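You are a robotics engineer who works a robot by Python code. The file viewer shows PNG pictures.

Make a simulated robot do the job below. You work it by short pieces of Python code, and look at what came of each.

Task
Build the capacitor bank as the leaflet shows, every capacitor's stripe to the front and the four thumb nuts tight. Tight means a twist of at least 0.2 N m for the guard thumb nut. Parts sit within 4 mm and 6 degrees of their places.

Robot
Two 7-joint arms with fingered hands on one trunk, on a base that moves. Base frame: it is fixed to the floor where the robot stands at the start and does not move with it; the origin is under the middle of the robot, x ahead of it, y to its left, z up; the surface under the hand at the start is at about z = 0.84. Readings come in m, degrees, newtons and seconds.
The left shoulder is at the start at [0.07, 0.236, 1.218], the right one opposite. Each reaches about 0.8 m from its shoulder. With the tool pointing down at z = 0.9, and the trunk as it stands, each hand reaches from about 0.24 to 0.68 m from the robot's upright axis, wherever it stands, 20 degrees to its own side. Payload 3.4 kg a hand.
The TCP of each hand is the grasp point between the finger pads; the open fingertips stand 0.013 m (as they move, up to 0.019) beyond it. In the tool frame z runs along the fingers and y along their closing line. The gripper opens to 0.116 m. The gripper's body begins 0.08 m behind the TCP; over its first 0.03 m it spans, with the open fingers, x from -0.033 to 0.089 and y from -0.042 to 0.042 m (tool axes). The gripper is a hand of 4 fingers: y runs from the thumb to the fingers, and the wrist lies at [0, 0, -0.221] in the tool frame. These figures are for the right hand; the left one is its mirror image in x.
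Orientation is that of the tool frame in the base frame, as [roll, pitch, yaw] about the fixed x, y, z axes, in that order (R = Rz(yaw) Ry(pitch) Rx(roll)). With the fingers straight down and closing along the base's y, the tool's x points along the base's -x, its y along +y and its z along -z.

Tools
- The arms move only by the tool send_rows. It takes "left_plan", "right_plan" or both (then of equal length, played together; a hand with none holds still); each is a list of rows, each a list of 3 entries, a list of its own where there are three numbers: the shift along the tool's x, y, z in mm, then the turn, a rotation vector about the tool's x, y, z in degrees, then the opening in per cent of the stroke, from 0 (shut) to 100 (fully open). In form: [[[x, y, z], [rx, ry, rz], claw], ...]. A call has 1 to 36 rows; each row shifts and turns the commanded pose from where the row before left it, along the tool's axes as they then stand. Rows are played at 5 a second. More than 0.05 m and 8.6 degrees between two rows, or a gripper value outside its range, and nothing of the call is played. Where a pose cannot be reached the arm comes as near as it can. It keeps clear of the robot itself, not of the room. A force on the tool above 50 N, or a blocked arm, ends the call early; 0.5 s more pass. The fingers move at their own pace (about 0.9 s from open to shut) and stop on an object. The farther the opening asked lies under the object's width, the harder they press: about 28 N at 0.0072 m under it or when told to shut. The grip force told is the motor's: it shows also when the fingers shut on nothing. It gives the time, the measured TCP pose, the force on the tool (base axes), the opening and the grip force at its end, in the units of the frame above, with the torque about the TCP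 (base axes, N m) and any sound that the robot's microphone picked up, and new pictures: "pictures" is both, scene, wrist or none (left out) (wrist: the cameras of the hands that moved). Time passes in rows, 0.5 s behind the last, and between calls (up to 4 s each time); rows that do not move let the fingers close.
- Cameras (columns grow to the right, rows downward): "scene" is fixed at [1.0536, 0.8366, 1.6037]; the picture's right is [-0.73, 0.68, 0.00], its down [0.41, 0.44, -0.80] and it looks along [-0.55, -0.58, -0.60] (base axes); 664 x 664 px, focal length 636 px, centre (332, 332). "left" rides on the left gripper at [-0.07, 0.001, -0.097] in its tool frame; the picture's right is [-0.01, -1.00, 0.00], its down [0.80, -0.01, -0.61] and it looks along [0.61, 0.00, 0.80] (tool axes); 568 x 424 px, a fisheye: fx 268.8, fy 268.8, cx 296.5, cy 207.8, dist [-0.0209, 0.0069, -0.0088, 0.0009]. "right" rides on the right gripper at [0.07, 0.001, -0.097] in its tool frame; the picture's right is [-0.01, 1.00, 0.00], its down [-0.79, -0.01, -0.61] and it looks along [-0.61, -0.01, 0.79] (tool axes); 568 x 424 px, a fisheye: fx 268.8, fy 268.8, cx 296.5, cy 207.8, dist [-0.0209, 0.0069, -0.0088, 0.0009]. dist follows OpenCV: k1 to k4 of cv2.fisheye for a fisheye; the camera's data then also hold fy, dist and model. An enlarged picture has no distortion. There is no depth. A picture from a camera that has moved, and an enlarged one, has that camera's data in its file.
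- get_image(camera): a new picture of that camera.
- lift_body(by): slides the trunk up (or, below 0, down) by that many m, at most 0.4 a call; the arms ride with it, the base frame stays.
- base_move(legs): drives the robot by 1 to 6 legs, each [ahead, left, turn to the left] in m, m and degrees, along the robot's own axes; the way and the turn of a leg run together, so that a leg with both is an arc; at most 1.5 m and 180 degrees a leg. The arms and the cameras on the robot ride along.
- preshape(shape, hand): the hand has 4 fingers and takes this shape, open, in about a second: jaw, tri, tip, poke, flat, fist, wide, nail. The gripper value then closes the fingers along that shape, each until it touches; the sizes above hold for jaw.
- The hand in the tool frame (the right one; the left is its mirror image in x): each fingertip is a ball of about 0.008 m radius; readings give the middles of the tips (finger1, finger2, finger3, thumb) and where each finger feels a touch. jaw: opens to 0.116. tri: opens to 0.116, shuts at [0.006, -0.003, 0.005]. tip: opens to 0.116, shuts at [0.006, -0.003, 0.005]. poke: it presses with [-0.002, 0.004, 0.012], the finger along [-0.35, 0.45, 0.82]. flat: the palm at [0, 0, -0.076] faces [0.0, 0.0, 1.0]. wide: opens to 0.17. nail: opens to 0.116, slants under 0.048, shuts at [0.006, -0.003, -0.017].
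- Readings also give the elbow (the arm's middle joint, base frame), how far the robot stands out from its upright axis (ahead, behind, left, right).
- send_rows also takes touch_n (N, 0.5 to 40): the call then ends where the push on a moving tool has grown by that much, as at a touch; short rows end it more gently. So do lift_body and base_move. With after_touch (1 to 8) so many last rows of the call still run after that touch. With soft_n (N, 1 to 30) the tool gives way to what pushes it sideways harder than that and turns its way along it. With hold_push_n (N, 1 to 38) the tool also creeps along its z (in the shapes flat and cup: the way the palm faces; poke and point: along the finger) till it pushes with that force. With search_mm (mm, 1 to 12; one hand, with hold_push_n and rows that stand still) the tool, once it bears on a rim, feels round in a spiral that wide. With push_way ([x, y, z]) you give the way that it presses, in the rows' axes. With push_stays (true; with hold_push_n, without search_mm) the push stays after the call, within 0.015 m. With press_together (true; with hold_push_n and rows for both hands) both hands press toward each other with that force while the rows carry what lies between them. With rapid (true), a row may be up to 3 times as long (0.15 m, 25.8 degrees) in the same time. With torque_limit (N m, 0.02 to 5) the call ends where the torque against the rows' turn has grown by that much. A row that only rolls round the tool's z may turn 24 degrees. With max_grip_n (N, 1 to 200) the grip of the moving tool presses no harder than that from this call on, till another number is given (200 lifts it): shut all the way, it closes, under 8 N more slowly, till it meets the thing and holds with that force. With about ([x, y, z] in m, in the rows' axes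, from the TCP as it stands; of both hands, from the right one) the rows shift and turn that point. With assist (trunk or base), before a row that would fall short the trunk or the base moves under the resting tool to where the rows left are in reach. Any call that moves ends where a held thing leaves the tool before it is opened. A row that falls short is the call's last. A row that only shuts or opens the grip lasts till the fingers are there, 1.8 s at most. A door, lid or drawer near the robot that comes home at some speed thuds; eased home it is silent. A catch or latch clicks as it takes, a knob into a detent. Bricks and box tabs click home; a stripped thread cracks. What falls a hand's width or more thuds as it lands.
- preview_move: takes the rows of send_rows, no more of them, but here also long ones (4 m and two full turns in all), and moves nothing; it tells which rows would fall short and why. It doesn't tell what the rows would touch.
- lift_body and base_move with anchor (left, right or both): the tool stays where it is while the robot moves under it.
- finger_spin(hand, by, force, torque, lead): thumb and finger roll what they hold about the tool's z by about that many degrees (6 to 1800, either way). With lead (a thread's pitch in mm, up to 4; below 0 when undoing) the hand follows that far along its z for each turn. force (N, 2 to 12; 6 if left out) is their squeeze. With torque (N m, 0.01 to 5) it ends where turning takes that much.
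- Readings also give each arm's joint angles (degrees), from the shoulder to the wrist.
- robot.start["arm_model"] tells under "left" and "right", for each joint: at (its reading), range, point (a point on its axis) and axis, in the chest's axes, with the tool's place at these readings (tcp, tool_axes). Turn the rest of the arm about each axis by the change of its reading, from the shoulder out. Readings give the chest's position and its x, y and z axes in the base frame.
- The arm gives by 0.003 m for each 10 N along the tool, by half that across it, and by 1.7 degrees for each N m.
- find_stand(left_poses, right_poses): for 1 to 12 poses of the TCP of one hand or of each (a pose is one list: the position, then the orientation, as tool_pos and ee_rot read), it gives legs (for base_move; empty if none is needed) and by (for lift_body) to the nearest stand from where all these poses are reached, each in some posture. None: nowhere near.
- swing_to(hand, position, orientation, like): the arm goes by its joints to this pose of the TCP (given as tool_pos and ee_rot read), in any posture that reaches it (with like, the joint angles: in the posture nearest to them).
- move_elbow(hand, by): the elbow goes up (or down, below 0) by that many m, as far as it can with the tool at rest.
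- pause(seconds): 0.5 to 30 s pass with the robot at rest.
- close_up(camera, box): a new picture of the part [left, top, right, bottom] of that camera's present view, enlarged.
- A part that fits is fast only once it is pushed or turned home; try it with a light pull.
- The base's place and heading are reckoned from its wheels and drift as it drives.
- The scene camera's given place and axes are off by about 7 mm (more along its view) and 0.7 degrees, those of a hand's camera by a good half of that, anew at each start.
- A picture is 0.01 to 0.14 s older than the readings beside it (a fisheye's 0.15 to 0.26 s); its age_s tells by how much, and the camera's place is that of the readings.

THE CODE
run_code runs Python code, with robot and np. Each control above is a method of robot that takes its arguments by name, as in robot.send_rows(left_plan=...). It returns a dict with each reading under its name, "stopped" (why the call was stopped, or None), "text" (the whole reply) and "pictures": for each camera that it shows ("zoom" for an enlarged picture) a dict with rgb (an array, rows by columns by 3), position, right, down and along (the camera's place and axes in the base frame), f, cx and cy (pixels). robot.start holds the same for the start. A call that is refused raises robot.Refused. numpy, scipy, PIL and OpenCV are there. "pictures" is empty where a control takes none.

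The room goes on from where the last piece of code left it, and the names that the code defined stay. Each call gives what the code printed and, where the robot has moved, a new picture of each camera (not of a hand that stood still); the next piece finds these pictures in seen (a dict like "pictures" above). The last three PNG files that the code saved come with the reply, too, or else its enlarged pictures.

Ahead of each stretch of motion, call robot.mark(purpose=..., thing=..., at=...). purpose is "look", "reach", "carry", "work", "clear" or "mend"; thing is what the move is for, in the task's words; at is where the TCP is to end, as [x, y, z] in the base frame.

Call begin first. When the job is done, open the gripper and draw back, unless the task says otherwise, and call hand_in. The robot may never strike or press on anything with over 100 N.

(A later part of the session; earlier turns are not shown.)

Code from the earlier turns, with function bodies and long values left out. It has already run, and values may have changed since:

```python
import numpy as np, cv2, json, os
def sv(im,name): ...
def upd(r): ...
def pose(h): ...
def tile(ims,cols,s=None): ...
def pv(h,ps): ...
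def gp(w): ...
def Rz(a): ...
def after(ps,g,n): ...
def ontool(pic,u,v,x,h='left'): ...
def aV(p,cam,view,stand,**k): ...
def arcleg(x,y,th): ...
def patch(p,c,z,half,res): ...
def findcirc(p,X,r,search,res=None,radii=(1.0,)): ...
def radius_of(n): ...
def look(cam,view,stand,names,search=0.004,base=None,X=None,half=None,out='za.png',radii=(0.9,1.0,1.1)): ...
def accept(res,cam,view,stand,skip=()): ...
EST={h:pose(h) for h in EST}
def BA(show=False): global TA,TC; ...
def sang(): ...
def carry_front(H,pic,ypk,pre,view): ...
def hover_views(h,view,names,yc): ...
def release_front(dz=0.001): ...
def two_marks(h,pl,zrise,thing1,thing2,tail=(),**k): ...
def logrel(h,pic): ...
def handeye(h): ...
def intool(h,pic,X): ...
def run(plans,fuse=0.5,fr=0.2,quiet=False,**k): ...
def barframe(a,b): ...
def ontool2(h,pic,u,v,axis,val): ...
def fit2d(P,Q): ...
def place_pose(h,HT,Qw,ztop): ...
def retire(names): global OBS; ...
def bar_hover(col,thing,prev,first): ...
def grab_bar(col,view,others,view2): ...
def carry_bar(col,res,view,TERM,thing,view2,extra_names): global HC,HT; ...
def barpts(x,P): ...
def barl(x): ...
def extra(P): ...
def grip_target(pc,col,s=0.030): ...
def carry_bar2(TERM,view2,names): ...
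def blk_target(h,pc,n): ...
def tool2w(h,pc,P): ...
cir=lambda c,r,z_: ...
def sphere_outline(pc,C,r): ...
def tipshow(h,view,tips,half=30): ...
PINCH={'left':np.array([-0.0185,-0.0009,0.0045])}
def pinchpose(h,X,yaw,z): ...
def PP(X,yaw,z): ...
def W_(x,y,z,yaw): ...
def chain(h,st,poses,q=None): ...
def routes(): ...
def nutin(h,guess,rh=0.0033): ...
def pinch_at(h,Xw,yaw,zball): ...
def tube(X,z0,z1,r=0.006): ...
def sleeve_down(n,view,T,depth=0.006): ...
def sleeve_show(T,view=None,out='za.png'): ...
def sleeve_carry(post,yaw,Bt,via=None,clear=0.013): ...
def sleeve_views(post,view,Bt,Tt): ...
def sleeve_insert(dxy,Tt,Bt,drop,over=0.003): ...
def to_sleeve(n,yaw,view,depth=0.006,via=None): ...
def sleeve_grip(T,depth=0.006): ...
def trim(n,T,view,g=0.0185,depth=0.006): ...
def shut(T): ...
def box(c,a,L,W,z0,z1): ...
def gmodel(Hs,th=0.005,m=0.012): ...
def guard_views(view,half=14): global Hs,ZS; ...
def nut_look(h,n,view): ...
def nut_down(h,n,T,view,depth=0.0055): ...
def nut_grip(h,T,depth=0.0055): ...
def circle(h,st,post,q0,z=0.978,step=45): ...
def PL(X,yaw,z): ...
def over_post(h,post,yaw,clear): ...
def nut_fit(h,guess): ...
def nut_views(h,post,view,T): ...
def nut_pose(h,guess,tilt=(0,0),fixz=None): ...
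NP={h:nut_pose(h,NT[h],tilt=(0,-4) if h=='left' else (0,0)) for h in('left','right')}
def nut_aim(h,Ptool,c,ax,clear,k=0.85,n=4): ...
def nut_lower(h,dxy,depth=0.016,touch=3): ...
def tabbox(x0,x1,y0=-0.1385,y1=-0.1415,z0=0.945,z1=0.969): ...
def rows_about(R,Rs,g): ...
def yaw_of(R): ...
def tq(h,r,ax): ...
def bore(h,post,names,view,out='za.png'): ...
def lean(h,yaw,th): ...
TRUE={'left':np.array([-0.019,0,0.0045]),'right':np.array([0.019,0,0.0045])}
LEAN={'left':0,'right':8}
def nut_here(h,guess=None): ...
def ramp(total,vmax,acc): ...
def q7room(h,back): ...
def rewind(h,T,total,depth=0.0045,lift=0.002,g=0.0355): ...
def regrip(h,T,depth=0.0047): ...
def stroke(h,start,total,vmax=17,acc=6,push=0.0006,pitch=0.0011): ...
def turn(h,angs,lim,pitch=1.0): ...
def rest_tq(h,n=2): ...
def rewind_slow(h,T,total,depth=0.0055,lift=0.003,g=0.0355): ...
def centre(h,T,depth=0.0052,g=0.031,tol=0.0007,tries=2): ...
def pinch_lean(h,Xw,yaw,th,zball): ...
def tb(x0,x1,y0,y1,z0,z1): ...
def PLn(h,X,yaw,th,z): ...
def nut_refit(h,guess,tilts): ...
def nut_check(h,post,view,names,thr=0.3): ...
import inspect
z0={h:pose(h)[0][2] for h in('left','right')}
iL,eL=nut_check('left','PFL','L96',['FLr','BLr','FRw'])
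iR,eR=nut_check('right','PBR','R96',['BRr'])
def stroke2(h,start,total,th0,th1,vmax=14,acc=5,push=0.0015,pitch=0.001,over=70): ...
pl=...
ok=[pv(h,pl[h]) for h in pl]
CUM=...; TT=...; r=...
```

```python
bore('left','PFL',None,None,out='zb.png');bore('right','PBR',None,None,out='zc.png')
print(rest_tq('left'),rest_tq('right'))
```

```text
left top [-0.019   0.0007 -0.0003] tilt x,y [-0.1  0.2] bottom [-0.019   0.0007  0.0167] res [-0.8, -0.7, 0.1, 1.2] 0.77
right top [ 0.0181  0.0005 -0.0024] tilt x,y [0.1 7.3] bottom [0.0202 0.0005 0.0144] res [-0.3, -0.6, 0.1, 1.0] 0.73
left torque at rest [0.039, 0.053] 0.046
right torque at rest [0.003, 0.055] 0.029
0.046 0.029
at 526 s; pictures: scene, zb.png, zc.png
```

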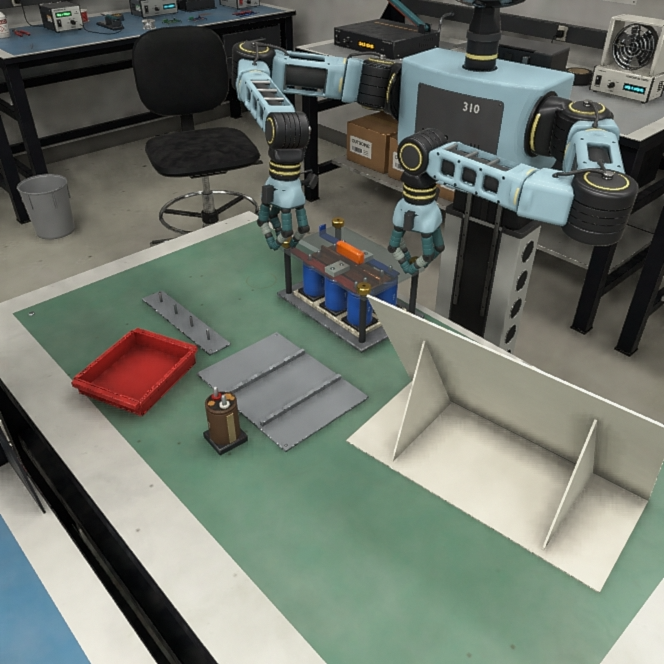

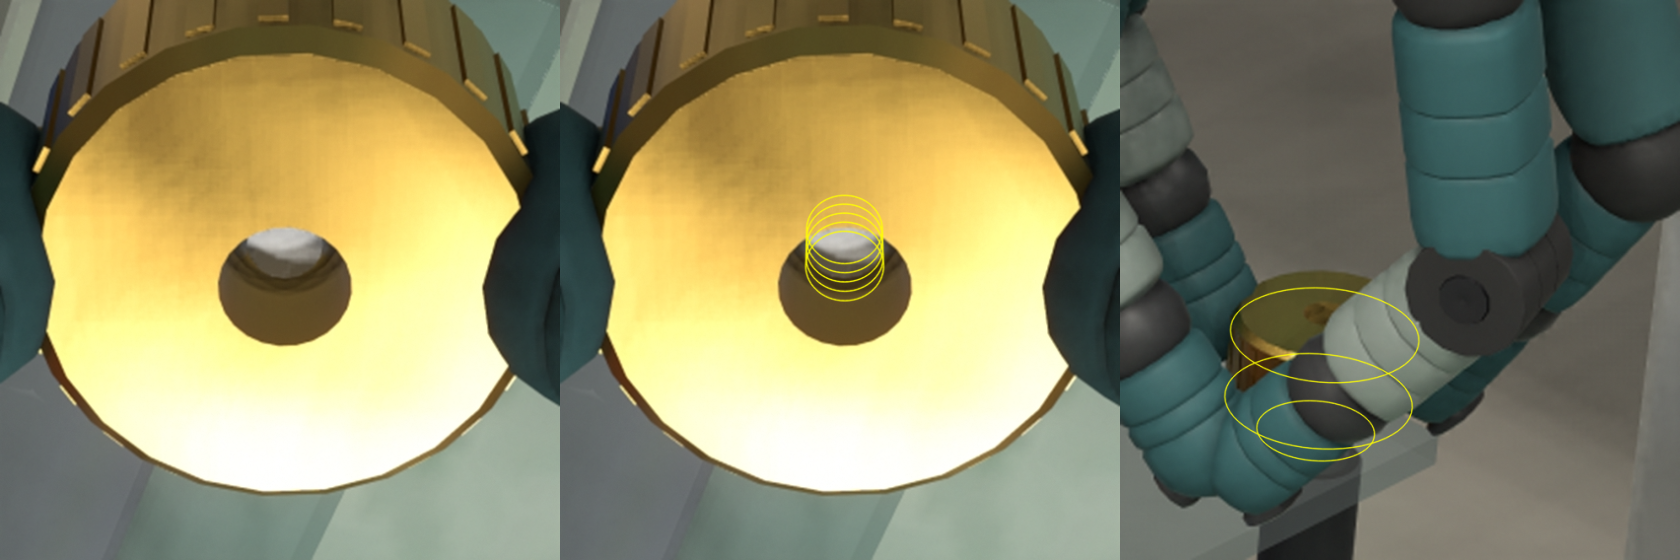

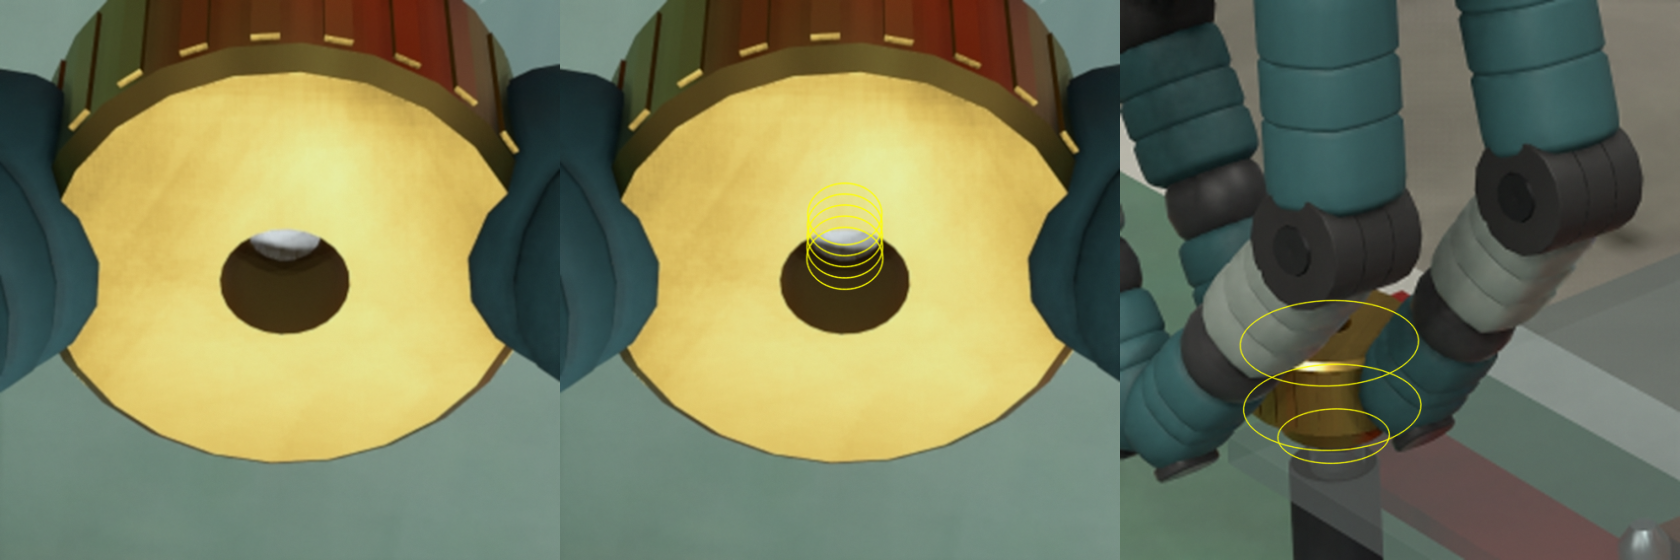

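```python
def both_stroke(hs,TT,gripn=11,total=None):
    pl={h:rewind(h,TT[h],q7room(h,True)-2,lift=0.002) for h in hs}
    if not all(pv(h,pl[h]) for h in hs): return None
    robot.mark(purpose='work',thing='thumb nuts',at=[float(x) for x in pl[hs[0]][-1][0]])
    r=run(pl,rapid=True,quiet=True);print('rewound',r['stopped'],[(r[h+'_ft_force'],r[h+'_joint angles'][6],r.get(h+'_touch')) for h in hs])
    if r['stopped']: return None
    T2={h:nut_here(h,PINCH[h]-[0,0,0.0045]) for h in hs};print(T2)
    if any(np.linalg.norm(T2[h]-TRUE[h]+[0,0,0.0047])>0.004 for h in hs): print('odd measure');return None
    pl={}
    for h in hs:
        ps=regrip(h,T2[h]);pl[h]=ps+after(ps,0.0,2)
    r=run(pl,max_grip_n=gripn,quiet=True);print('gripped',[(r[h+'_grip_width'],r[h+'_grip_force'],r[h+'_ft_force'],r.get(h+'_touch')) for h in hs])
    y0={h:yaw_of(pose(h)[1]) for h in hs}
    pl={h:stroke(h,EST[h]+(0,),q7room(h,False)-2 if total is None else total[h],vmax=14) for h in hs}
    r=run({h:ps+after(ps,0.0,2) for h,ps in pl.items()},rapid=True,torque_limit=0.13)
    for h in hs: CUM[h]+=(y0[h]-yaw_of(pose(h)[1]))%360
    print('CUM',CUM,[round(tq(h,r,TRUE[h]),3) for h in hs])
    return {h:nut_here(h,PINCH[h]-[0,0,0.005]) for h in hs}
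TT=both_stroke(['left','right'],TT);print(TT)
sv(tile([NP[h][2] for h in ('left','right')],2,500),'za.png')
```

```text
21 rows; every row is in reach
21 rows; every row is in reach
rewound None [([-0.2, 0.1, 0.0], 165.3, None), ([-0.6, 0.7, 1.0], -163.5, None)]
left top [-0.0183 -0.0016 -0.0001] tilt x,y [-0.  0.] bottom [-0.0183 -0.0015  0.0169] res [-0.9, -0.5, 0.1, 0.9] 0.79
right top [ 0.017   0.0013 -0.0006] tilt x,y [0.3 7.4] bottom [0.0192 0.0013 0.0163] res [-0.3, -0.4, 0.1, 0.6] 0.54
{'left': array([-0.0188, -0.0007, -0.0001]), 'right': array([ 0.0172,  0.0009, -0.0006])}
left trim mm [ 0.4  0.6 -0.1]
right trim mm [1.4 0.1 0.6]
gripped [(0.0142, 11.0, [0.4, -0.1, -0.1], [[-0.0193, 0.0132, 0.0034], None, None, [-0.0181, -0.0126, 0.0036]]), (0.0158, 11.2, [0.1, -0.6, -0.5], [[0.0177, 0.0135, 0.004], None, None, [0.0184, -0.0143, 0.0054]])]
left err mm [-0.1 -0.7 -0.1] deg [ 0.13 -0.07 -0.07]
right err mm [ 0.6  0.5 -0.8] deg [-0.4  -0.07  0.29]
t 540.1 stopped: None
left [0.212, 0.1792, 0.9804] [-179.9, -0.1, 17.5] F [2.4, -1.0, 0.1] T [0.03, -0.03, 0.0] w 0.0147 gf 10.5 q [85.7, 36.0, -87.6, 127.8, -93.1, 92.1, -164.5] elb [0.1676, 0.4821, 1.1924]
right [0.3406, -0.0637, 0.9827] [-179.6, 8.1, 176.2] F [0.7, -0.8, 2.5] T [-0.01, 0.03, 0.0] w 0.0154 gf 11.0 q [100.9, 52.7, -103.3, 119.0, -94.5, 80.7, 164.2] elb [0.1723, -0.3303, 1.2412]
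['left_mean force: [1.82, -0.33, -0.16]', 'left_touch: [[-0.0187, 0.0134, 0.0035], -, -, [-0.0187, -0.0131, 0.004]]', 'right_mean force: [0.39, -1.1, 1.92]', 'right_touch: [[0.0192, 0.0118, 0.0038], -, -, [0.0187, -0.0137, 0.0045]]', "left joints allow a turn about the tool's z of: [0.0, -340.0]", "right joints allow a turn about the tool's z of: [0.0, -330.0]"]
CUM {'left': np.float64(655.4000000000001), 'right': np.float64(647.8000000000001)} [-0.016, -0.019]
left top [-0.0187 -0.0005 -0.0006] tilt x,y [-0.1 -0.2] bottom [-0.0187 -0.0005  0.0164] res [-0.8, -0.6, 0.2, 1.2] 0.73
right top [ 0.0183 -0.0005 -0.0012] tilt x,y [-0.3  7.7] bottom [ 0.0206 -0.0004  0.0156] res [-0.4, -0.5, 0.0, 0.9] 0.68
{'left': array([-0.0192,  0.0004, -0.0006]), 'right': array([ 0.0185, -0.0009, -0.0012])}
at 540 s; pictures: scene, right, za.png
```

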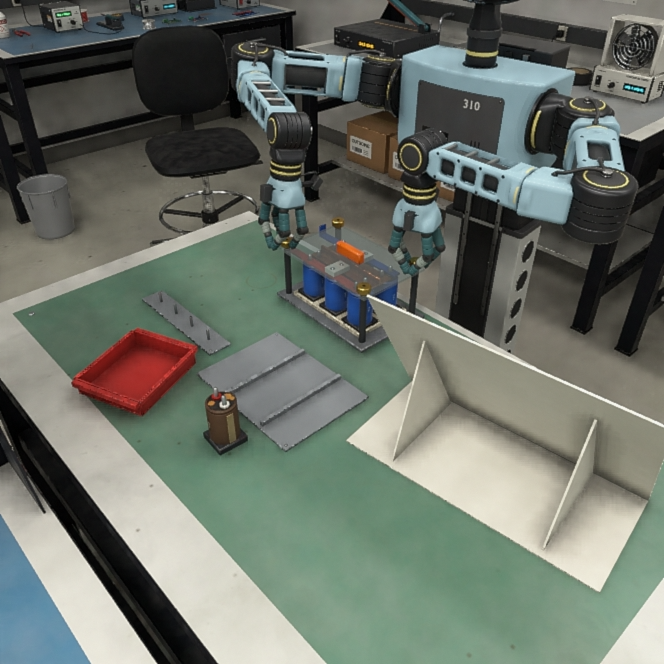

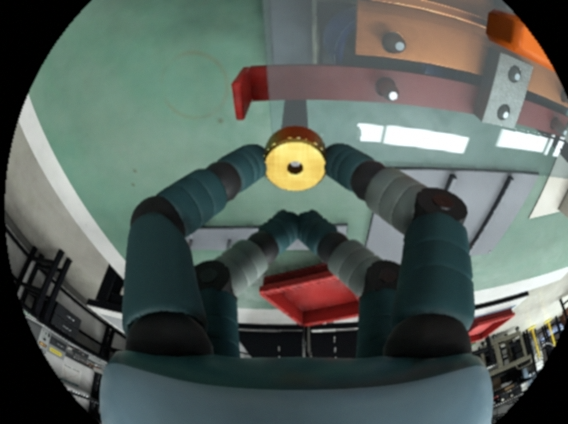

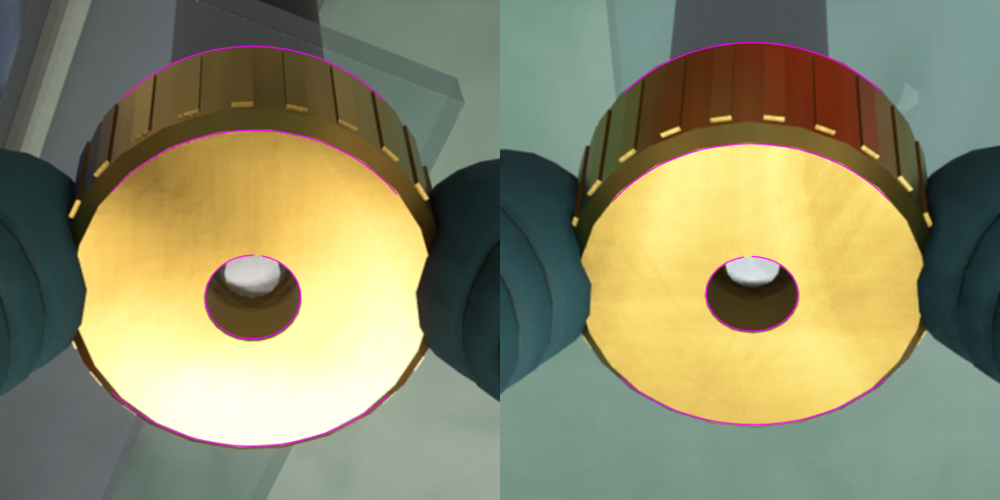

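```python
TT=both_stroke(['left','right'],TT);print(TT)
sv(tile([NP[h][2] for h in ('left','right')],2,500),'za.png')
```

```text
21 rows; every row is in reach
21 rows; every row is in reach
rewound None [([-0.8, -0.2, 0.0], 164.1, None), ([-0.1, 0.0, -0.3], -164.4, None)]
left top [-0.0186 -0.001   0.001 ] tilt x,y [-0.2 -0.1] bottom [-0.0186 -0.0009  0.018 ] res [-0.8, -0.5, 0.5, 1.2] 0.74
right top [0.0183 0.0011 0.0001] tilt x,y [0.3 7.4] bottom [0.0205 0.001  0.0169] res [-0.3, -0.4, 0.1, 0.7] 0.5
{'left': array([-0.0191, -0.0001,  0.001 ]), 'right': array([0.0185, 0.0007, 0.0001])}
left trim mm [-0.1  0.1 -1.2]
right trim mm [ 0.3  0.6 -0.3]
gripped [(0.0114, 9.5, [0.7, 0.1, 1.5], [[-0.0187, 0.0129, 0.0049], None, None, [-0.0172, -0.0127, 0.0055]]), (0.0157, 11.4, [-1.1, -0.6, 0.7], [[0.0191, 0.0133, 0.0049], None, None, [0.0181, -0.0134, 0.0036]])]
left err mm [ 0.5 -0.9 -0.1] deg [0.1  0.03 0.08]
right err mm [0.5 0.1 0.4] deg [ 0.09 -0.11  0.11]
t 554.5 stopped: None
left [0.2125, 0.1786, 0.9798] [-179.9, 0.0, 18.1] F [0.5, -1.7, 0.0] T [-0.01, 0.01, 0.05] w 0.0133 gf 11.0 q [84.8, 36.4, -89.5, 127.7, -95.1, 90.4, -164.5] elb [0.166, 0.4821, 1.2031]
right [0.3406, -0.0648, 0.9826] [179.9, 8.1, 175.9] F [0.9, -2.5, 1.9] T [-0.03, 0.04, 0.07] w 0.0146 gf 11.1 q [88.0, 53.9, -91.6, 119.0, -100.5, 85.3, 163.5] elb [0.1696, -0.3344, 1.2159]
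['left_mean force: [-0.23, -0.85, -0.09]', 'left_touch: [[-0.0188, 0.0131, 0.0047], -, -, [-0.018, -0.0137, 0.0038]]', 'right_mean force: [0.58, -2.49, 1.79]', 'right_touch: [[0.0191, 0.0134, 0.0041], -, -, [0.0175, -0.0131, 0.0035]]', "left joints allow a turn about the tool's z of: [0.0, -340.0]", "right joints allow a turn about the tool's z of: [10.0, -330.0]"]
CUM {'left': np.float64(983.2), 'right': np.float64(975.8000000000001)} [0.036, 0.026]
left top [-0.0186 -0.0007 -0.0006] tilt x,y [-0.  -0.2] bottom [-0.0187 -0.0007  0.0164] res [-0.6, -0.8, 0.4, 1.2] 0.95
right top [ 0.0182  0.0006 -0.0011] tilt x,y [0.  7.6] bottom [0.0205 0.0006 0.0158] res [-0.4, -0.5, 0.1, 0.9] 0.52
{'left': array([-0.0191,  0.0002, -0.0006]), 'right': array([ 0.0184,  0.0002, -0.0011])}
at 554 s; pictures: scene, za.png
```

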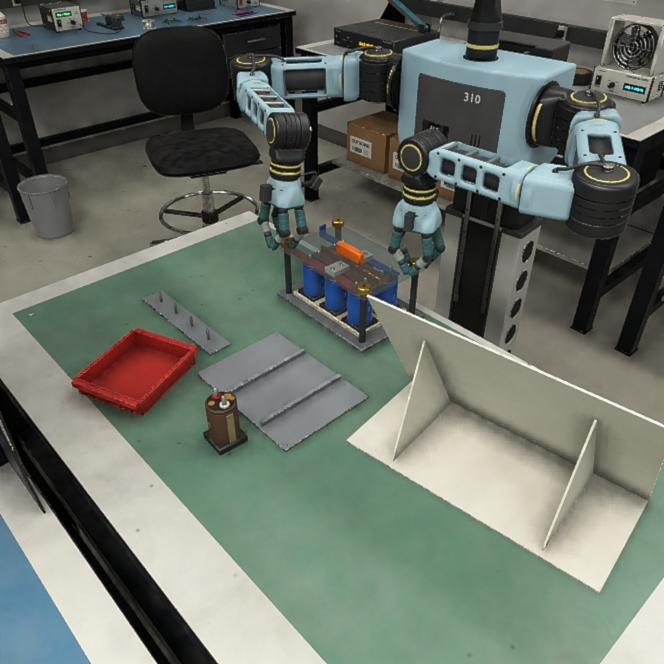

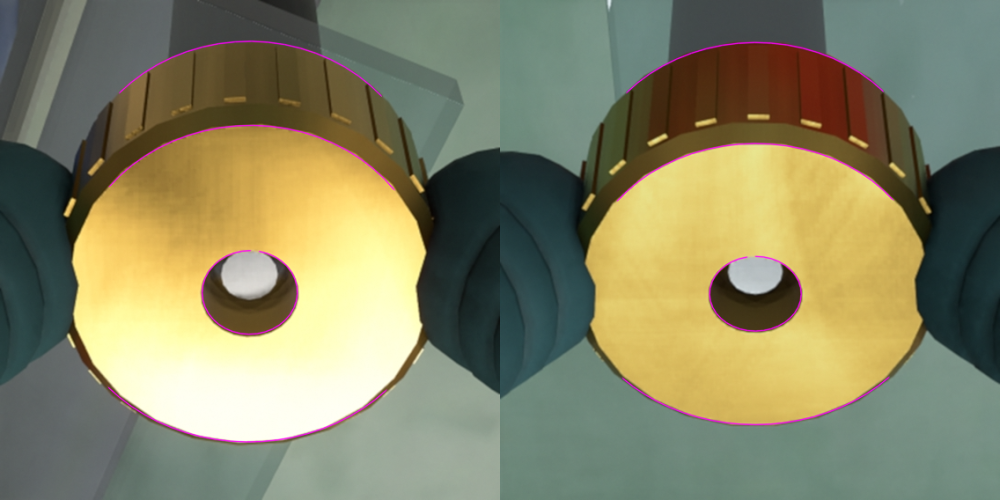

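```python
def rewind2(h,T,total,th0,th1,depth=0.005,lift=0.0025,g=0.034):
    p,R=EST[h];N=p+R@T;y0=yaw_of(R);A0=R.T@(N-[0,0,depth]-p);A1=TRUE[h]
    ps=[(p+[0,0,lift*0.3],R,gp(0.029)),(p+[0,0,lift*0.7],R,gp(g))];an=ramp(total,20,7)
    for i,a in enumerate(an):
        s=min(1,(i+1)/4);Ri=lean(h,y0+a,th0+(th1-th0)*min(1,a/90));e=min(1,(len(an)-1-i)/3)
        pi=N-[0,0,depth]-Ri@(A0+(A1-A0)*s);pi[2]+=lift*e;ps.append((pi,Ri,gp(g)))
    return ps+after(ps,gp(g),2)
yR=yaw_of(EST['right'][1]);print(yR)
pl={'left':rewind2('left',TT['left'],225,0,0),'right':rewind2('right',TT['right'],(5-yR)%360,8,0)}
if all(pv(h,pl[h]) for h in pl):
    LEAN['right']=0
    robot.mark(purpose='work',thing='thumb nuts',at=[float(x) for x in pl['left'][-1][0]])
    r=run(pl,rapid=True);print([(r.get(h+'_touch')) for h in pl])
    TT={h:nut_here(h,PINCH[h]-[0,0,0.005]) for h in pl};print(TT)
    sv(tile([NP[h][2] for h in ('left','right')],2,500),'za.png')
```

```text
175.82646138322087
18 rows; every row is in reach
16 rows; every row is in reach
left err mm [ 0.3  1.7 -0.3] deg [-0.18 -0.13 -0.13]
right err mm [-0.2  1.3 -0.1] deg [ 0.02 -0.2   0.  ]
t 558.9 stopped: None
left [0.1858, 0.1577, 0.9796] [-179.8, -0.1, -117.1] F [-0.4, 0.5, 0.8] T [0.0, 0.0, -0.02] w 0.0342 gf 0.0 q [76.7, 31.2, -83.5, 130.4, -99.3, 96.9, 67.0] elb [0.1774, 0.4608, 1.1727]
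right [0.3029, -0.0637, 0.9803] [180.0, -0.2, 5.0] F [-0.4, 0.4, -0.1] T [-0.03, 0.0, 0.02] w 0.0342 gf 0.0 q [89.4, 54.8, -93.3, 120.6, -92.6, 86.8, -25.4] elb [0.1639, -0.3369, 1.2194]
['left_mean force: [-0.06, 0.02, 0.05]', 'right_mean force: [0.16, -0.09, 0.15]', "left joints allow a turn about the tool's z of: [240.0, -110.0]", "right joints allow a turn about the tool's z of: [190.0, -140.0]"]
[None, None]
left top [-0.0198 -0.002  -0.0007] tilt x,y [-0.4 -0. ] bottom [-0.0198 -0.0018  0.0163] res [-0.7, -0.2, 0.2, 1.4] 0.75
right top [ 0.0214  0.0022 -0.0011] tilt x,y [ 0.  -0.4] bottom [0.0213 0.0022 0.0159] res [0.0, -0.2, 0.0, 1.3] 0.43
{'left': array([-0.0203, -0.0011, -0.0007]), 'right': array([ 0.0216,  0.0018, -0.0011])}
at 559 s; pictures: scene, right, left, za.png
```

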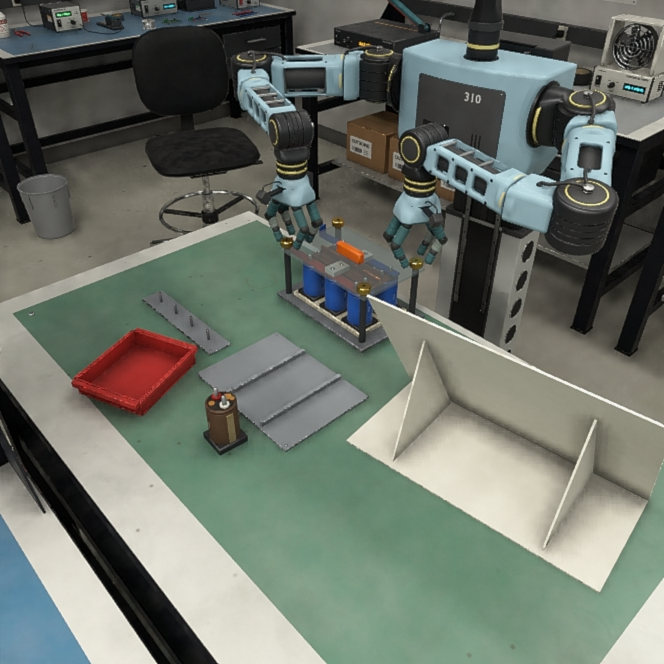

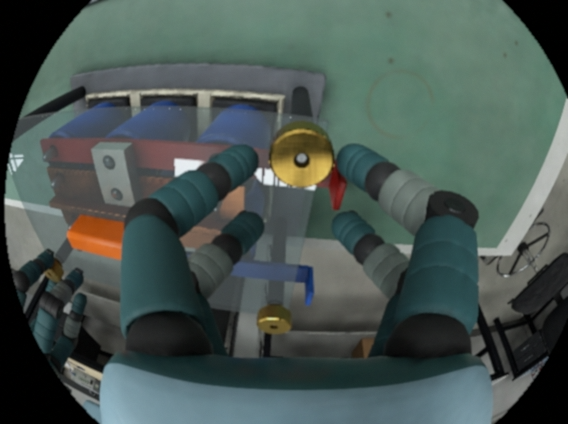

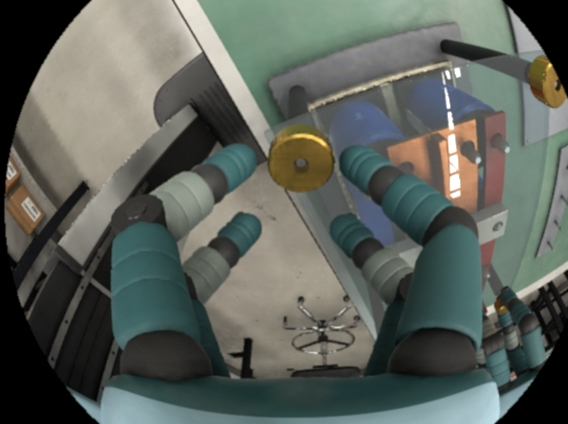

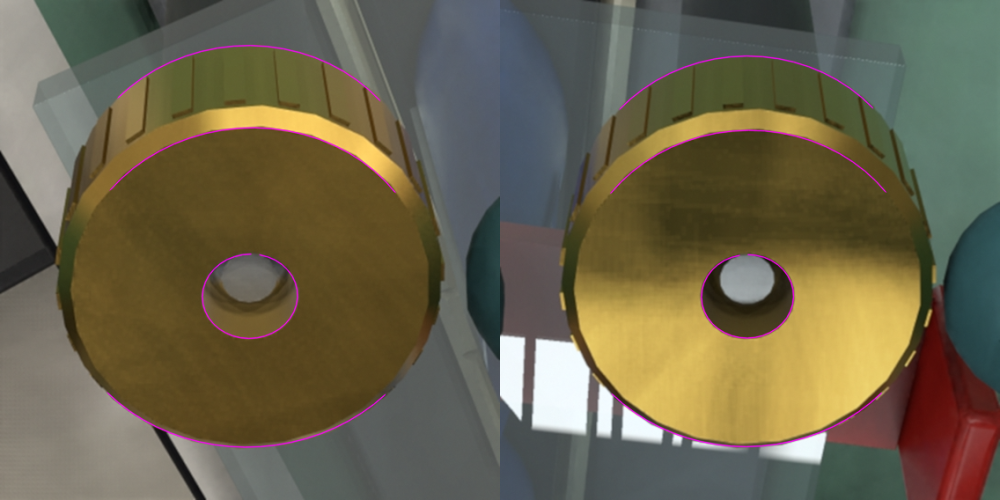

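```python
hs=('left','right');pl={}
for h in hs:
    e=TT[h]-(TRUE[h]-[0,0,0.0052]);p,R=EST[h];pl[h]=[(p+R@e*0.6,R,gp(0.032)),(p+R@e,R,gp(0.030)),(p+R@e,R,gp(0.030)),(p+R@e,R,gp(0.030))]
robot.mark(purpose='reach',thing='thumb nuts',at=[float(x) for x in pl['right'][-1][0]])
r=run(pl,quiet=True,fuse=0)
TT={h:nut_here(h,PINCH[h]-[0,0,0.005]) for h in hs};E={h:TT[h]-(TRUE[h]-[0,0,0.0052]) for h in hs};print(E,r['left_ft_force'],r['right_ft_force'])
if all(abs(E[h][0])<0.0011 and abs(E[h][1])<0.0013 and abs(E[h][2])<0.0015 for h in hs):
    pl={}
    for h in hs:
        p,R=EST[h];p1=p+R@E[h]*0.7;pl[h]=[(p1,R,gp(0.030))]+[(p1,R,0.0)]*6
    r=run(pl,max_grip_n=21,fuse=0)
    TT={h:nut_here(h,PINCH[h]-[0,0,0.005]) for h in hs};print(TT)
sv(tile([NP[h][2] for h in hs],2,500),'za.png')
```

```text
left top [-0.0188 -0.0006 -0.0008] tilt x,y [-0.4  0. ] bottom [-0.0188 -0.0005  0.0162] res [-0.6, -0.2, 0.2, 1.4] 0.77
right top [ 0.0182  0.0005 -0.0007] tilt x,y [ 0.  -0.1] bottom [0.0182 0.0005 0.0163] res [-0.5, -0.6, 0.2, 1.1] 0.71
{'left': array([-0.0003,  0.0003, -0.0001]), 'right': array([-0.0006,  0.0001, -0.    ])} [0.1, 0.0, -0.6] [-0.9, -1.1, -0.1]
left err mm [ 0.2  0.  -0.4] deg [-0.14 -0.11 -0.31]
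right err mm [-0.3  0.2 -1.1] deg [ 0.01 -0.06  0.  ]
t 562.6 stopped: None
left [0.1873, 0.1579, 0.9795] [-179.8, -0.1, -117.3] F [0.7, -0.8, 0.8] T [-0.02, 0.07, -0.06] w 0.015 gf 20.2 q [76.7, 31.2, -83.5, 130.1, -99.3, 96.8, 66.5] elb [0.1774, 0.4608, 1.1727]
right [0.3051, -0.0658, 0.9797] [180.0, -0.1, 5.0] F [-0.2, 1.1, 0.1] T [-0.01, 0.07, -0.01] w 0.015 gf 21.2 q [89.3, 54.9, -93.2, 120.1, -92.5, 86.8, -25.9] elb [0.1661, -0.3398, 1.2176]
['left_mean force: [0.62, -0.63, 0.18]', 'left_touch: [[-0.0174, 0.0126, 0.0038], -, -, [-0.0195, -0.0127, 0.0044]]', 'right_mean force: [-0.05, 1.22, -0.08]', 'right_touch: [[0.0191, 0.0133, 0.0044], -, -, [0.0182, -0.0133, 0.0043]]', "left joints allow a turn about the tool's z of: [240.0, -110.0]", "right joints allow a turn about the tool's z of: [190.0, -140.0]"]
left top [-0.0191 -0.0002 -0.0017] tilt x,y [-0.5 -0.2] bottom [-0.0192 -0.0001  0.0153] res [-0.7, -0.4, 0.2, 1.4] 0.96
right top [ 0.0185  0.0005 -0.001 ] tilt x,y [ 0.1 -0.1] bottom [0.0184 0.0004 0.016 ] res [-0.5, -0.7, 0.5, 1.2] 0.76
{'left': array([-0.0196,  0.0007, -0.0017]), 'right': array([ 0.0187,  0.0001, -0.001 ])}
at 563 s; pictures: scene, right, left, za.png
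```

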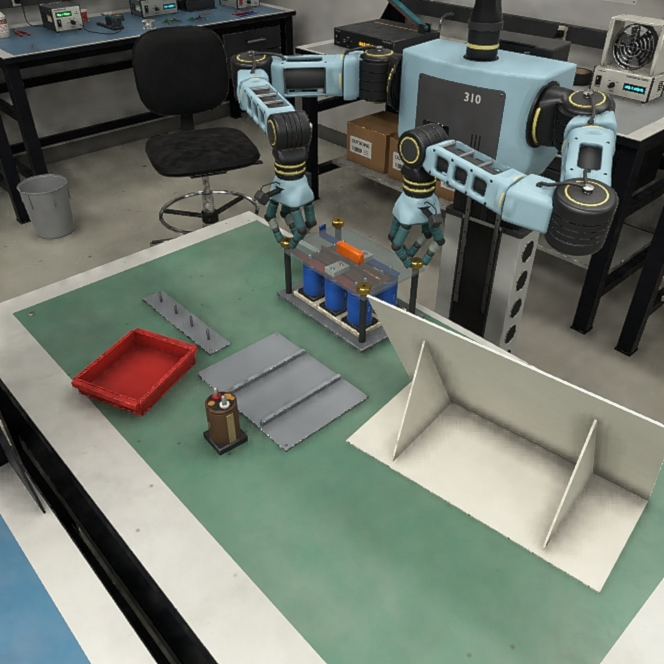

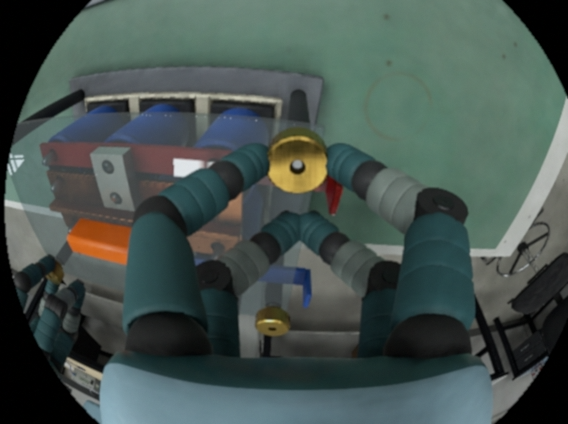

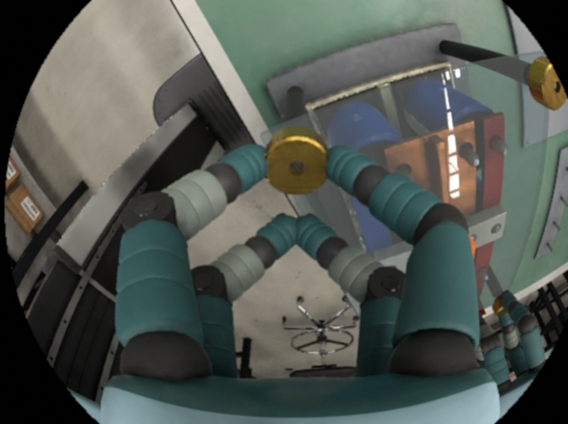

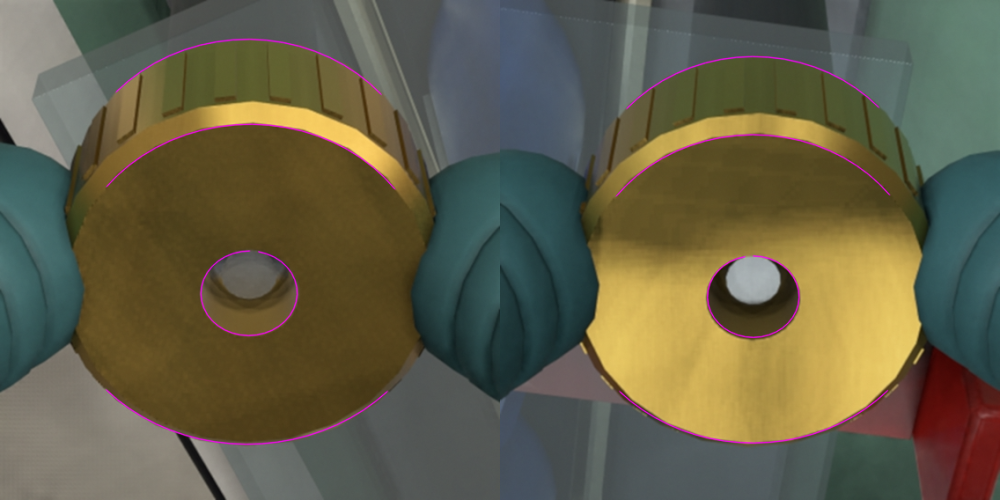

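```python
y0={h:yaw_of(pose(h)[1]) for h in hs}
pl={h:stroke(h,EST[h]+(0,),104,vmax=8,acc=4,push=0.0,pitch=0.001) for h in hs}
robot.mark(purpose='work',thing='thumb nuts',at=[float(x) for x in pl['left'][-1][0]])
r=run({h:ps+after(ps,0.0,2) for h,ps in pl.items()},torque_limit=0.13,fuse=0.3)
for h in hs: CUM[h]+=(y0[h]-yaw_of(pose(h)[1]))%360
print('CUM',CUM,[round(tq(h,r,TRUE[h]),3) for h in hs])
TT={h:nut_here(h,PINCH[h]-[0,0,0.005]) for h in hs};print(TT)
sv(tile([NP[h][2] for h in hs],2,500),'za.png')
```

```text
left err mm [-0.1 -1.1 -1.2] deg [-0.14 -0.01 -0.01]
right err mm [-1.1 -0.6 -0.4] deg [ 0.2  -0.03  0.3 ]
t 566.3 stopped: None
left [0.1813, 0.1861, 0.9784] [-179.9, 0.1, 139.0] F [-0.9, -2.2, 0.2] T [0.02, 0.03, 0.03] w 0.015 gf 20.9 q [80.1, 38.6, -86.2, 134.6, -97.4, 93.5, -39.3] elb [0.1581, 0.4924, 1.1874]
right [0.3262, -0.0462, 0.9801] [180.0, 0.2, -98.7] F [-2.4, 0.6, -0.3] T [0.01, 0.02, 0.0] w 0.0149 gf 18.8 q [85.8, 49.0, -89.2, 113.5, -93.5, 88.9, 77.2] elb [0.1863, -0.3191, 1.2117]
['left_mean force: [-0.24, -1.97, 0.16]', 'left_touch: [[-0.018, 0.0132, 0.0043], -, -, [-0.0189, -0.0135, 0.0038]]', 'right_mean force: [-1.99, -0.07, 0.25]', 'right_touch: [[0.0193, 0.0143, 0.0045], -, -, [0.0186, -0.012, 0.0042]]', "left joints allow a turn about the tool's z of: [130.0, -210.0]", "right joints allow a turn about the tool's z of: [90.0, -250.0]"]
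CUM {'left': np.float64(1086.9), 'right': np.float64(1079.5)} [0.061, 0.037]
left top [-0.0193 -0.0005 -0.001 ] tilt x,y [-0.1 -0.1] bottom [-0.0193 -0.0005  0.016 ] res [-0.6, -0.7, 0.1, 1.3] 0.78
right top [ 0.0191  0.0013 -0.0013] tilt x,y [ 0.1 -0.2] bottom [0.019  0.0013 0.0157] res [0.2, -0.5, 0.2, 1.6] 0.54
{'left': array([-0.0198,  0.0004, -0.001 ]), 'right': array([ 0.0193,  0.0009, -0.0013])}
at 566 s; pictures: scene, right, left, za.png
```

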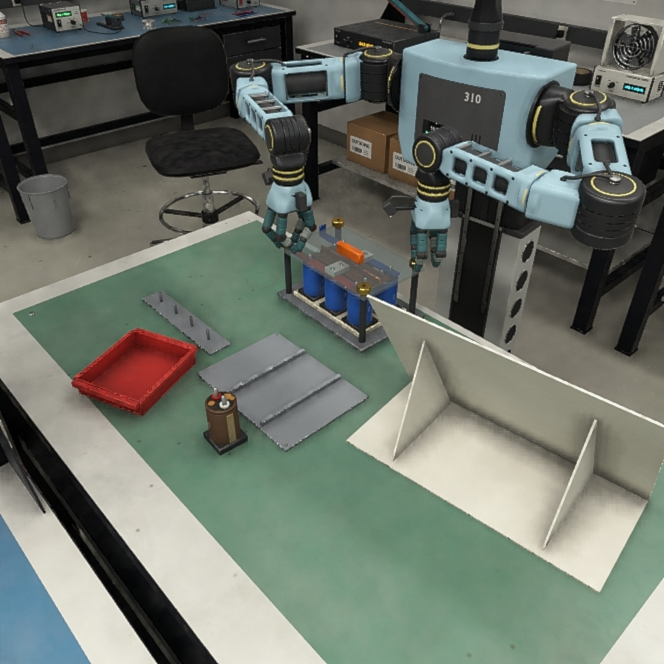

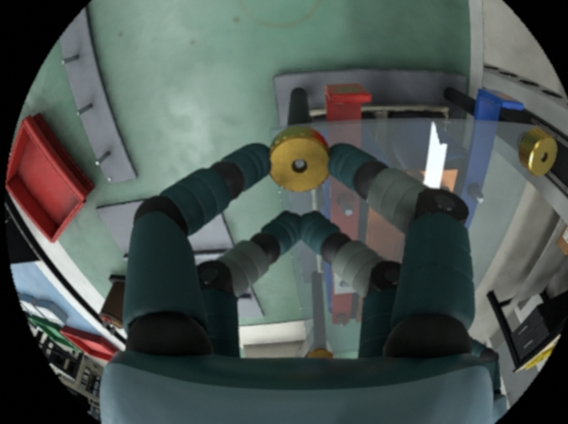

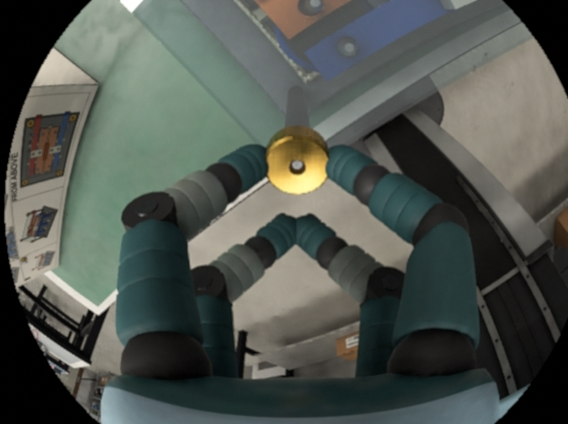

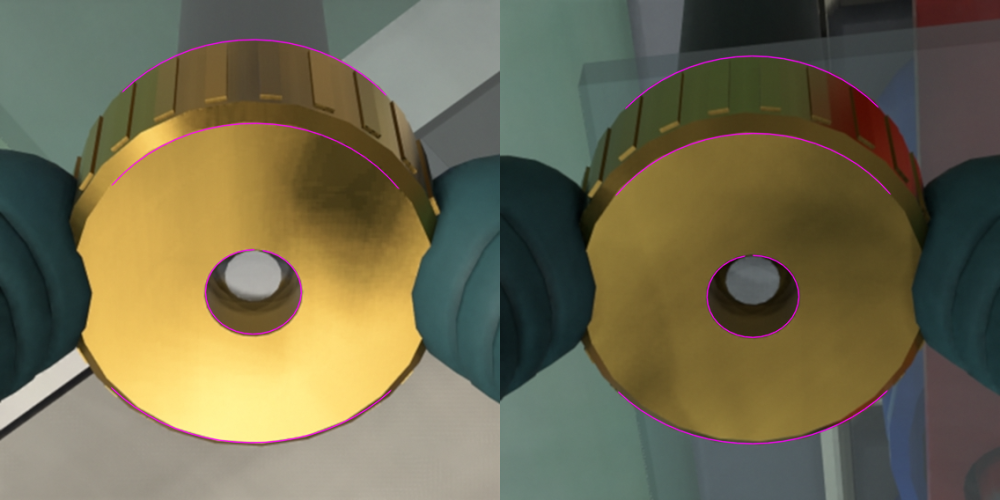

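```python
for h in hs:
    y0=yaw_of(pose(h)[1])
    robot.mark(purpose='work',thing='thumb nut',at=[float(x) for x in EST[h][0]])
    r=turn(h,[4]+[6]*8,0.15)
    CUM[h]+=(y0-yaw_of(pose(h)[1]))%360
print(CUM)
for h in hs: rest_tq(h,1)
TT={h:nut_here(h,PINCH[h]-[0,0,0.005]) for h in hs};print(TT)
sv(tile([NP[h][2] for h in hs],2,500),'za.png')
```

```text
left turned 51.7 stopped None tq 0.214 F [-2.9, -0.9, -0.4] T [0.05, -0.05, 0.16] gf 21.2 q7 -94.4
  tips [[-0.0186, 0.018, 0.0044], [0.0189, 0.0051, 0.0038], [0.0181, -0.0051, 0.0029], [-0.0198, -0.0171, 0.0033]] touch [[-0.0182, 0.0129, 0.0041], None, None, [-0.0192, -0.0127, 0.0038]] []
right turned 51.8 stopped None tq 0.131 F [-6.0, -1.5, 0.3] T [0.02, 0.0, 0.1] gf 21.0 q7 125.9
  tips [[0.0191, 0.0192, 0.0042], [-0.0183, 0.006, 0.0036], [-0.0193, -0.0038, 0.0044], [0.0192, -0.0164, 0.0039]] touch [[0.0188, 0.0147, 0.0046], None, None, [0.0191, -0.012, 0.004]] []
{'left': np.float64(1138.6000000000001), 'right': np.float64(1131.5)}
left torque at rest [0.183] 0.183
right torque at rest [0.124] 0.124
left top [-0.0198 -0.0006 -0.0016] tilt x,y [0.2 0.3] bottom [-0.0198 -0.0006  0.0154] res [-0.2, -0.4, 0.2, 0.3] 0.58
right top [ 0.0194  0.0014 -0.0003] tilt x,y [0.3 0.1] bottom [0.0194 0.0013 0.0167] res [-0.3, -1.0, 0.2, 1.3] 1.02
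{'left': array([-0.0203,  0.0003, -0.0016]), 'right': array([ 0.0196,  0.001 , -0.0003])}
at 572 s; pictures: scene, right, left, za.png
```

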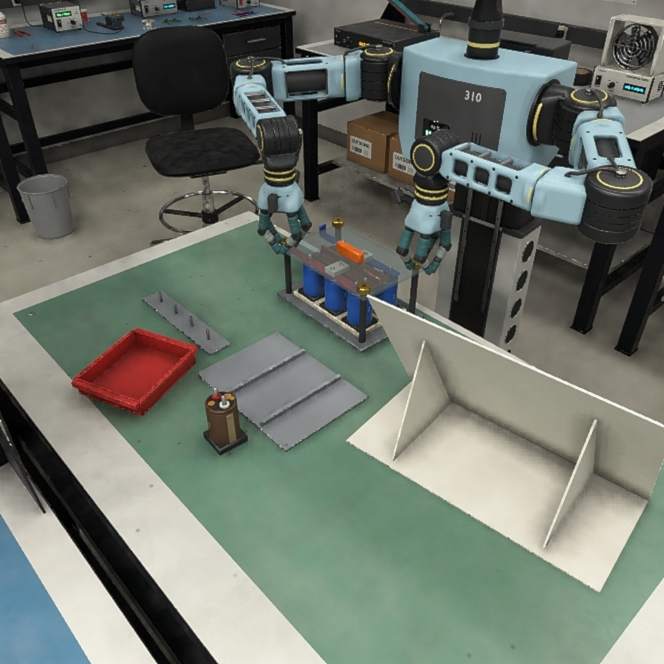

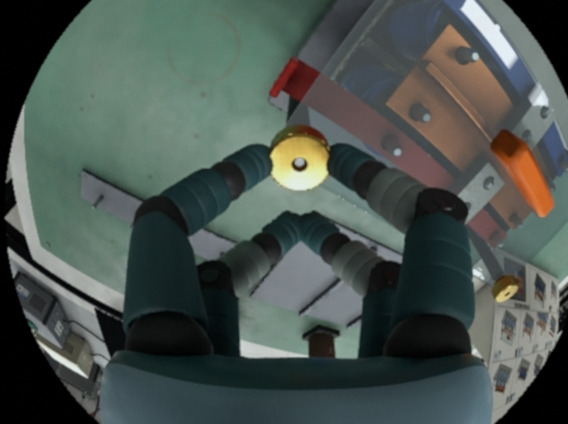

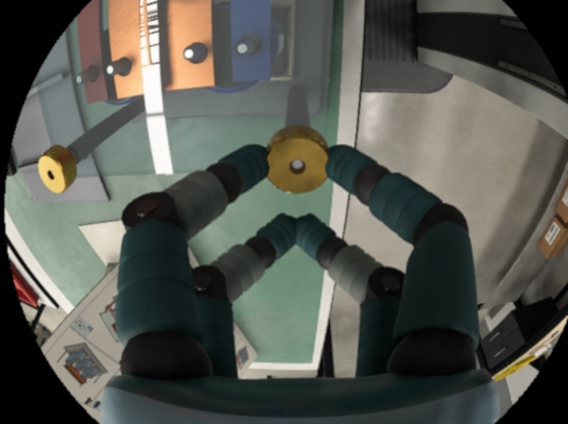

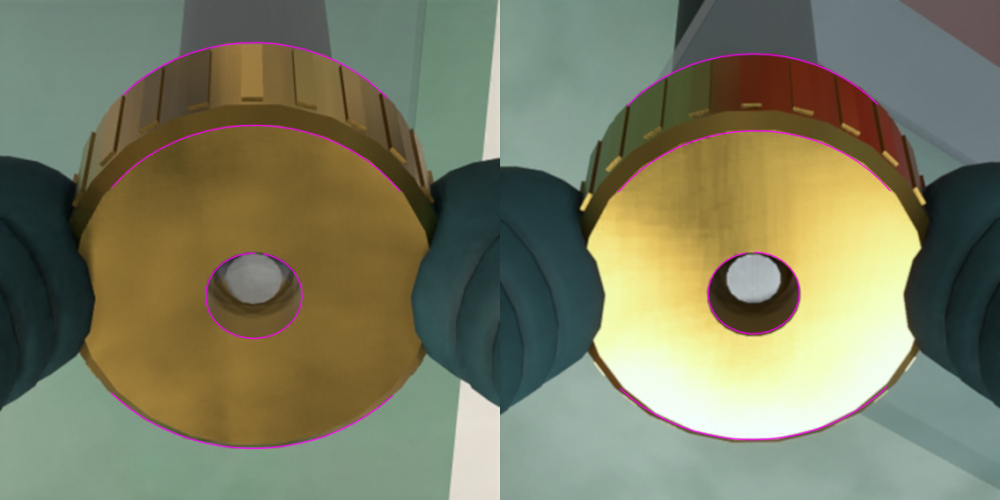

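```python
def turn2(h,angs,lim,shift):
    p,R=EST[h];y0=yaw_of(R);Rs=[lean(h,y0-a,0) for a in np.cumsum(angs)];rows=rows_about(R,Rs,0);Rp=[R]+Rs[:-1];n=min(4,len(rows))
    for i,(row,a) in enumerate(zip(rows,angs)): row[0]=[round(float(x),4) for x in Rp[i].T@(np.array([0,0,-a/360])+(np.array(shift)/n if i<n else 0))]
    r=upd(robot.send_rows(**{h+'_plan':rows},about=[float(x) for x in TRUE[h]],torque_limit=lim));EST[h]=pose(h);d=(y0-yaw_of(EST[h][1])+10)%360-10;CUM[h]+=d
    print(h,'turned',round(d,1),'stopped',r['stopped'],'tq',round(tq(h,r,TRUE[h]),3),'F',r[h+'_ft_force'],'T',r[h+'_wrist_torque'],'gf',r[h+'_grip_force'],'q7',r[h+'_joint angles'][6]);print('  tips',r[h+'_fingertips'],'touch',r.get(h+'_touch'),[l for l in r['text'].split('\n') if 'sound' in l or 'hear' in l]);return r
robot.mark(purpose='work',thing='thumb nut',at=[float(x) for x in EST['left'][0]])
r=turn2('left',[3]*8,0.2,[-0.45,-0.15,0])
robot.mark(purpose='work',thing='thumb nut',at=[float(x) for x in EST['right'][0]])
r=turn2('right',[3]*10,0.22,[-1.0,-0.25,0])
r=upd(robot.pause(seconds=0.5));print([round(tq(h,r,TRUE[h]),3) for h in hs],[r[h+'_mean force'] for h in hs],CUM)
TT={h:nut_here(h,PINCH[h]-[0,0,0.005]) for h in hs};print(TT)
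sv(tile([NP[h][2] for h in hs],2,500),'za.png')
```

```text
left turned 23.7 stopped None tq 0.247 F [0.6, -0.3, 0.2] T [0.04, -0.01, 0.26] gf 21.4 q7 -118.7
  tips [[-0.0186, 0.018, 0.0044], [0.0189, 0.0051, 0.0038], [0.0181, -0.0051, 0.0029], [-0.0198, -0.0171, 0.0033]] touch [[-0.0188, 0.0126, 0.0035], None, None, [-0.0197, -0.0126, 0.0037]] []
right turned 29.7 stopped None tq 0.194 F [-2.4, 1.3, 0.1] T [0.01, 0.02, 0.17] gf 21.1 q7 154.5
  tips [[0.0195, 0.0188, 0.0041], [-0.0183, 0.006, 0.0036], [-0.0193, -0.0038, 0.0044], [0.0186, -0.0171, 0.0047]] touch [[0.0181, 0.0145, 0.003], None, None, [0.0194, -0.0124, 0.0036]] []
[0.239, 0.24] [[0.02, -1.24, 0.14], [-1.77, 1.59, -0.06]] {'left': np.float64(1162.3000000000002), 'right': np.float64(1161.2)}
left top [-0.0199 -0.0005 -0.001 ] tilt x,y [-0.6 -0.6] bottom [-0.0201 -0.0003  0.016 ] res [-0.4, -0.7, 0.5, 1.1] 1.02
right top [ 0.019   0.0012 -0.0004] tilt x,y [0.1 0.3] bottom [0.0191 0.0011 0.0166] res [-0.7, -0.6, 0.1, 1.2] 0.75
{'left': array([-0.0204,  0.0004, -0.001 ]), 'right': array([ 0.0192,  0.0008, -0.0004])}
at 578 s; pictures: scene, right, left, za.png
```

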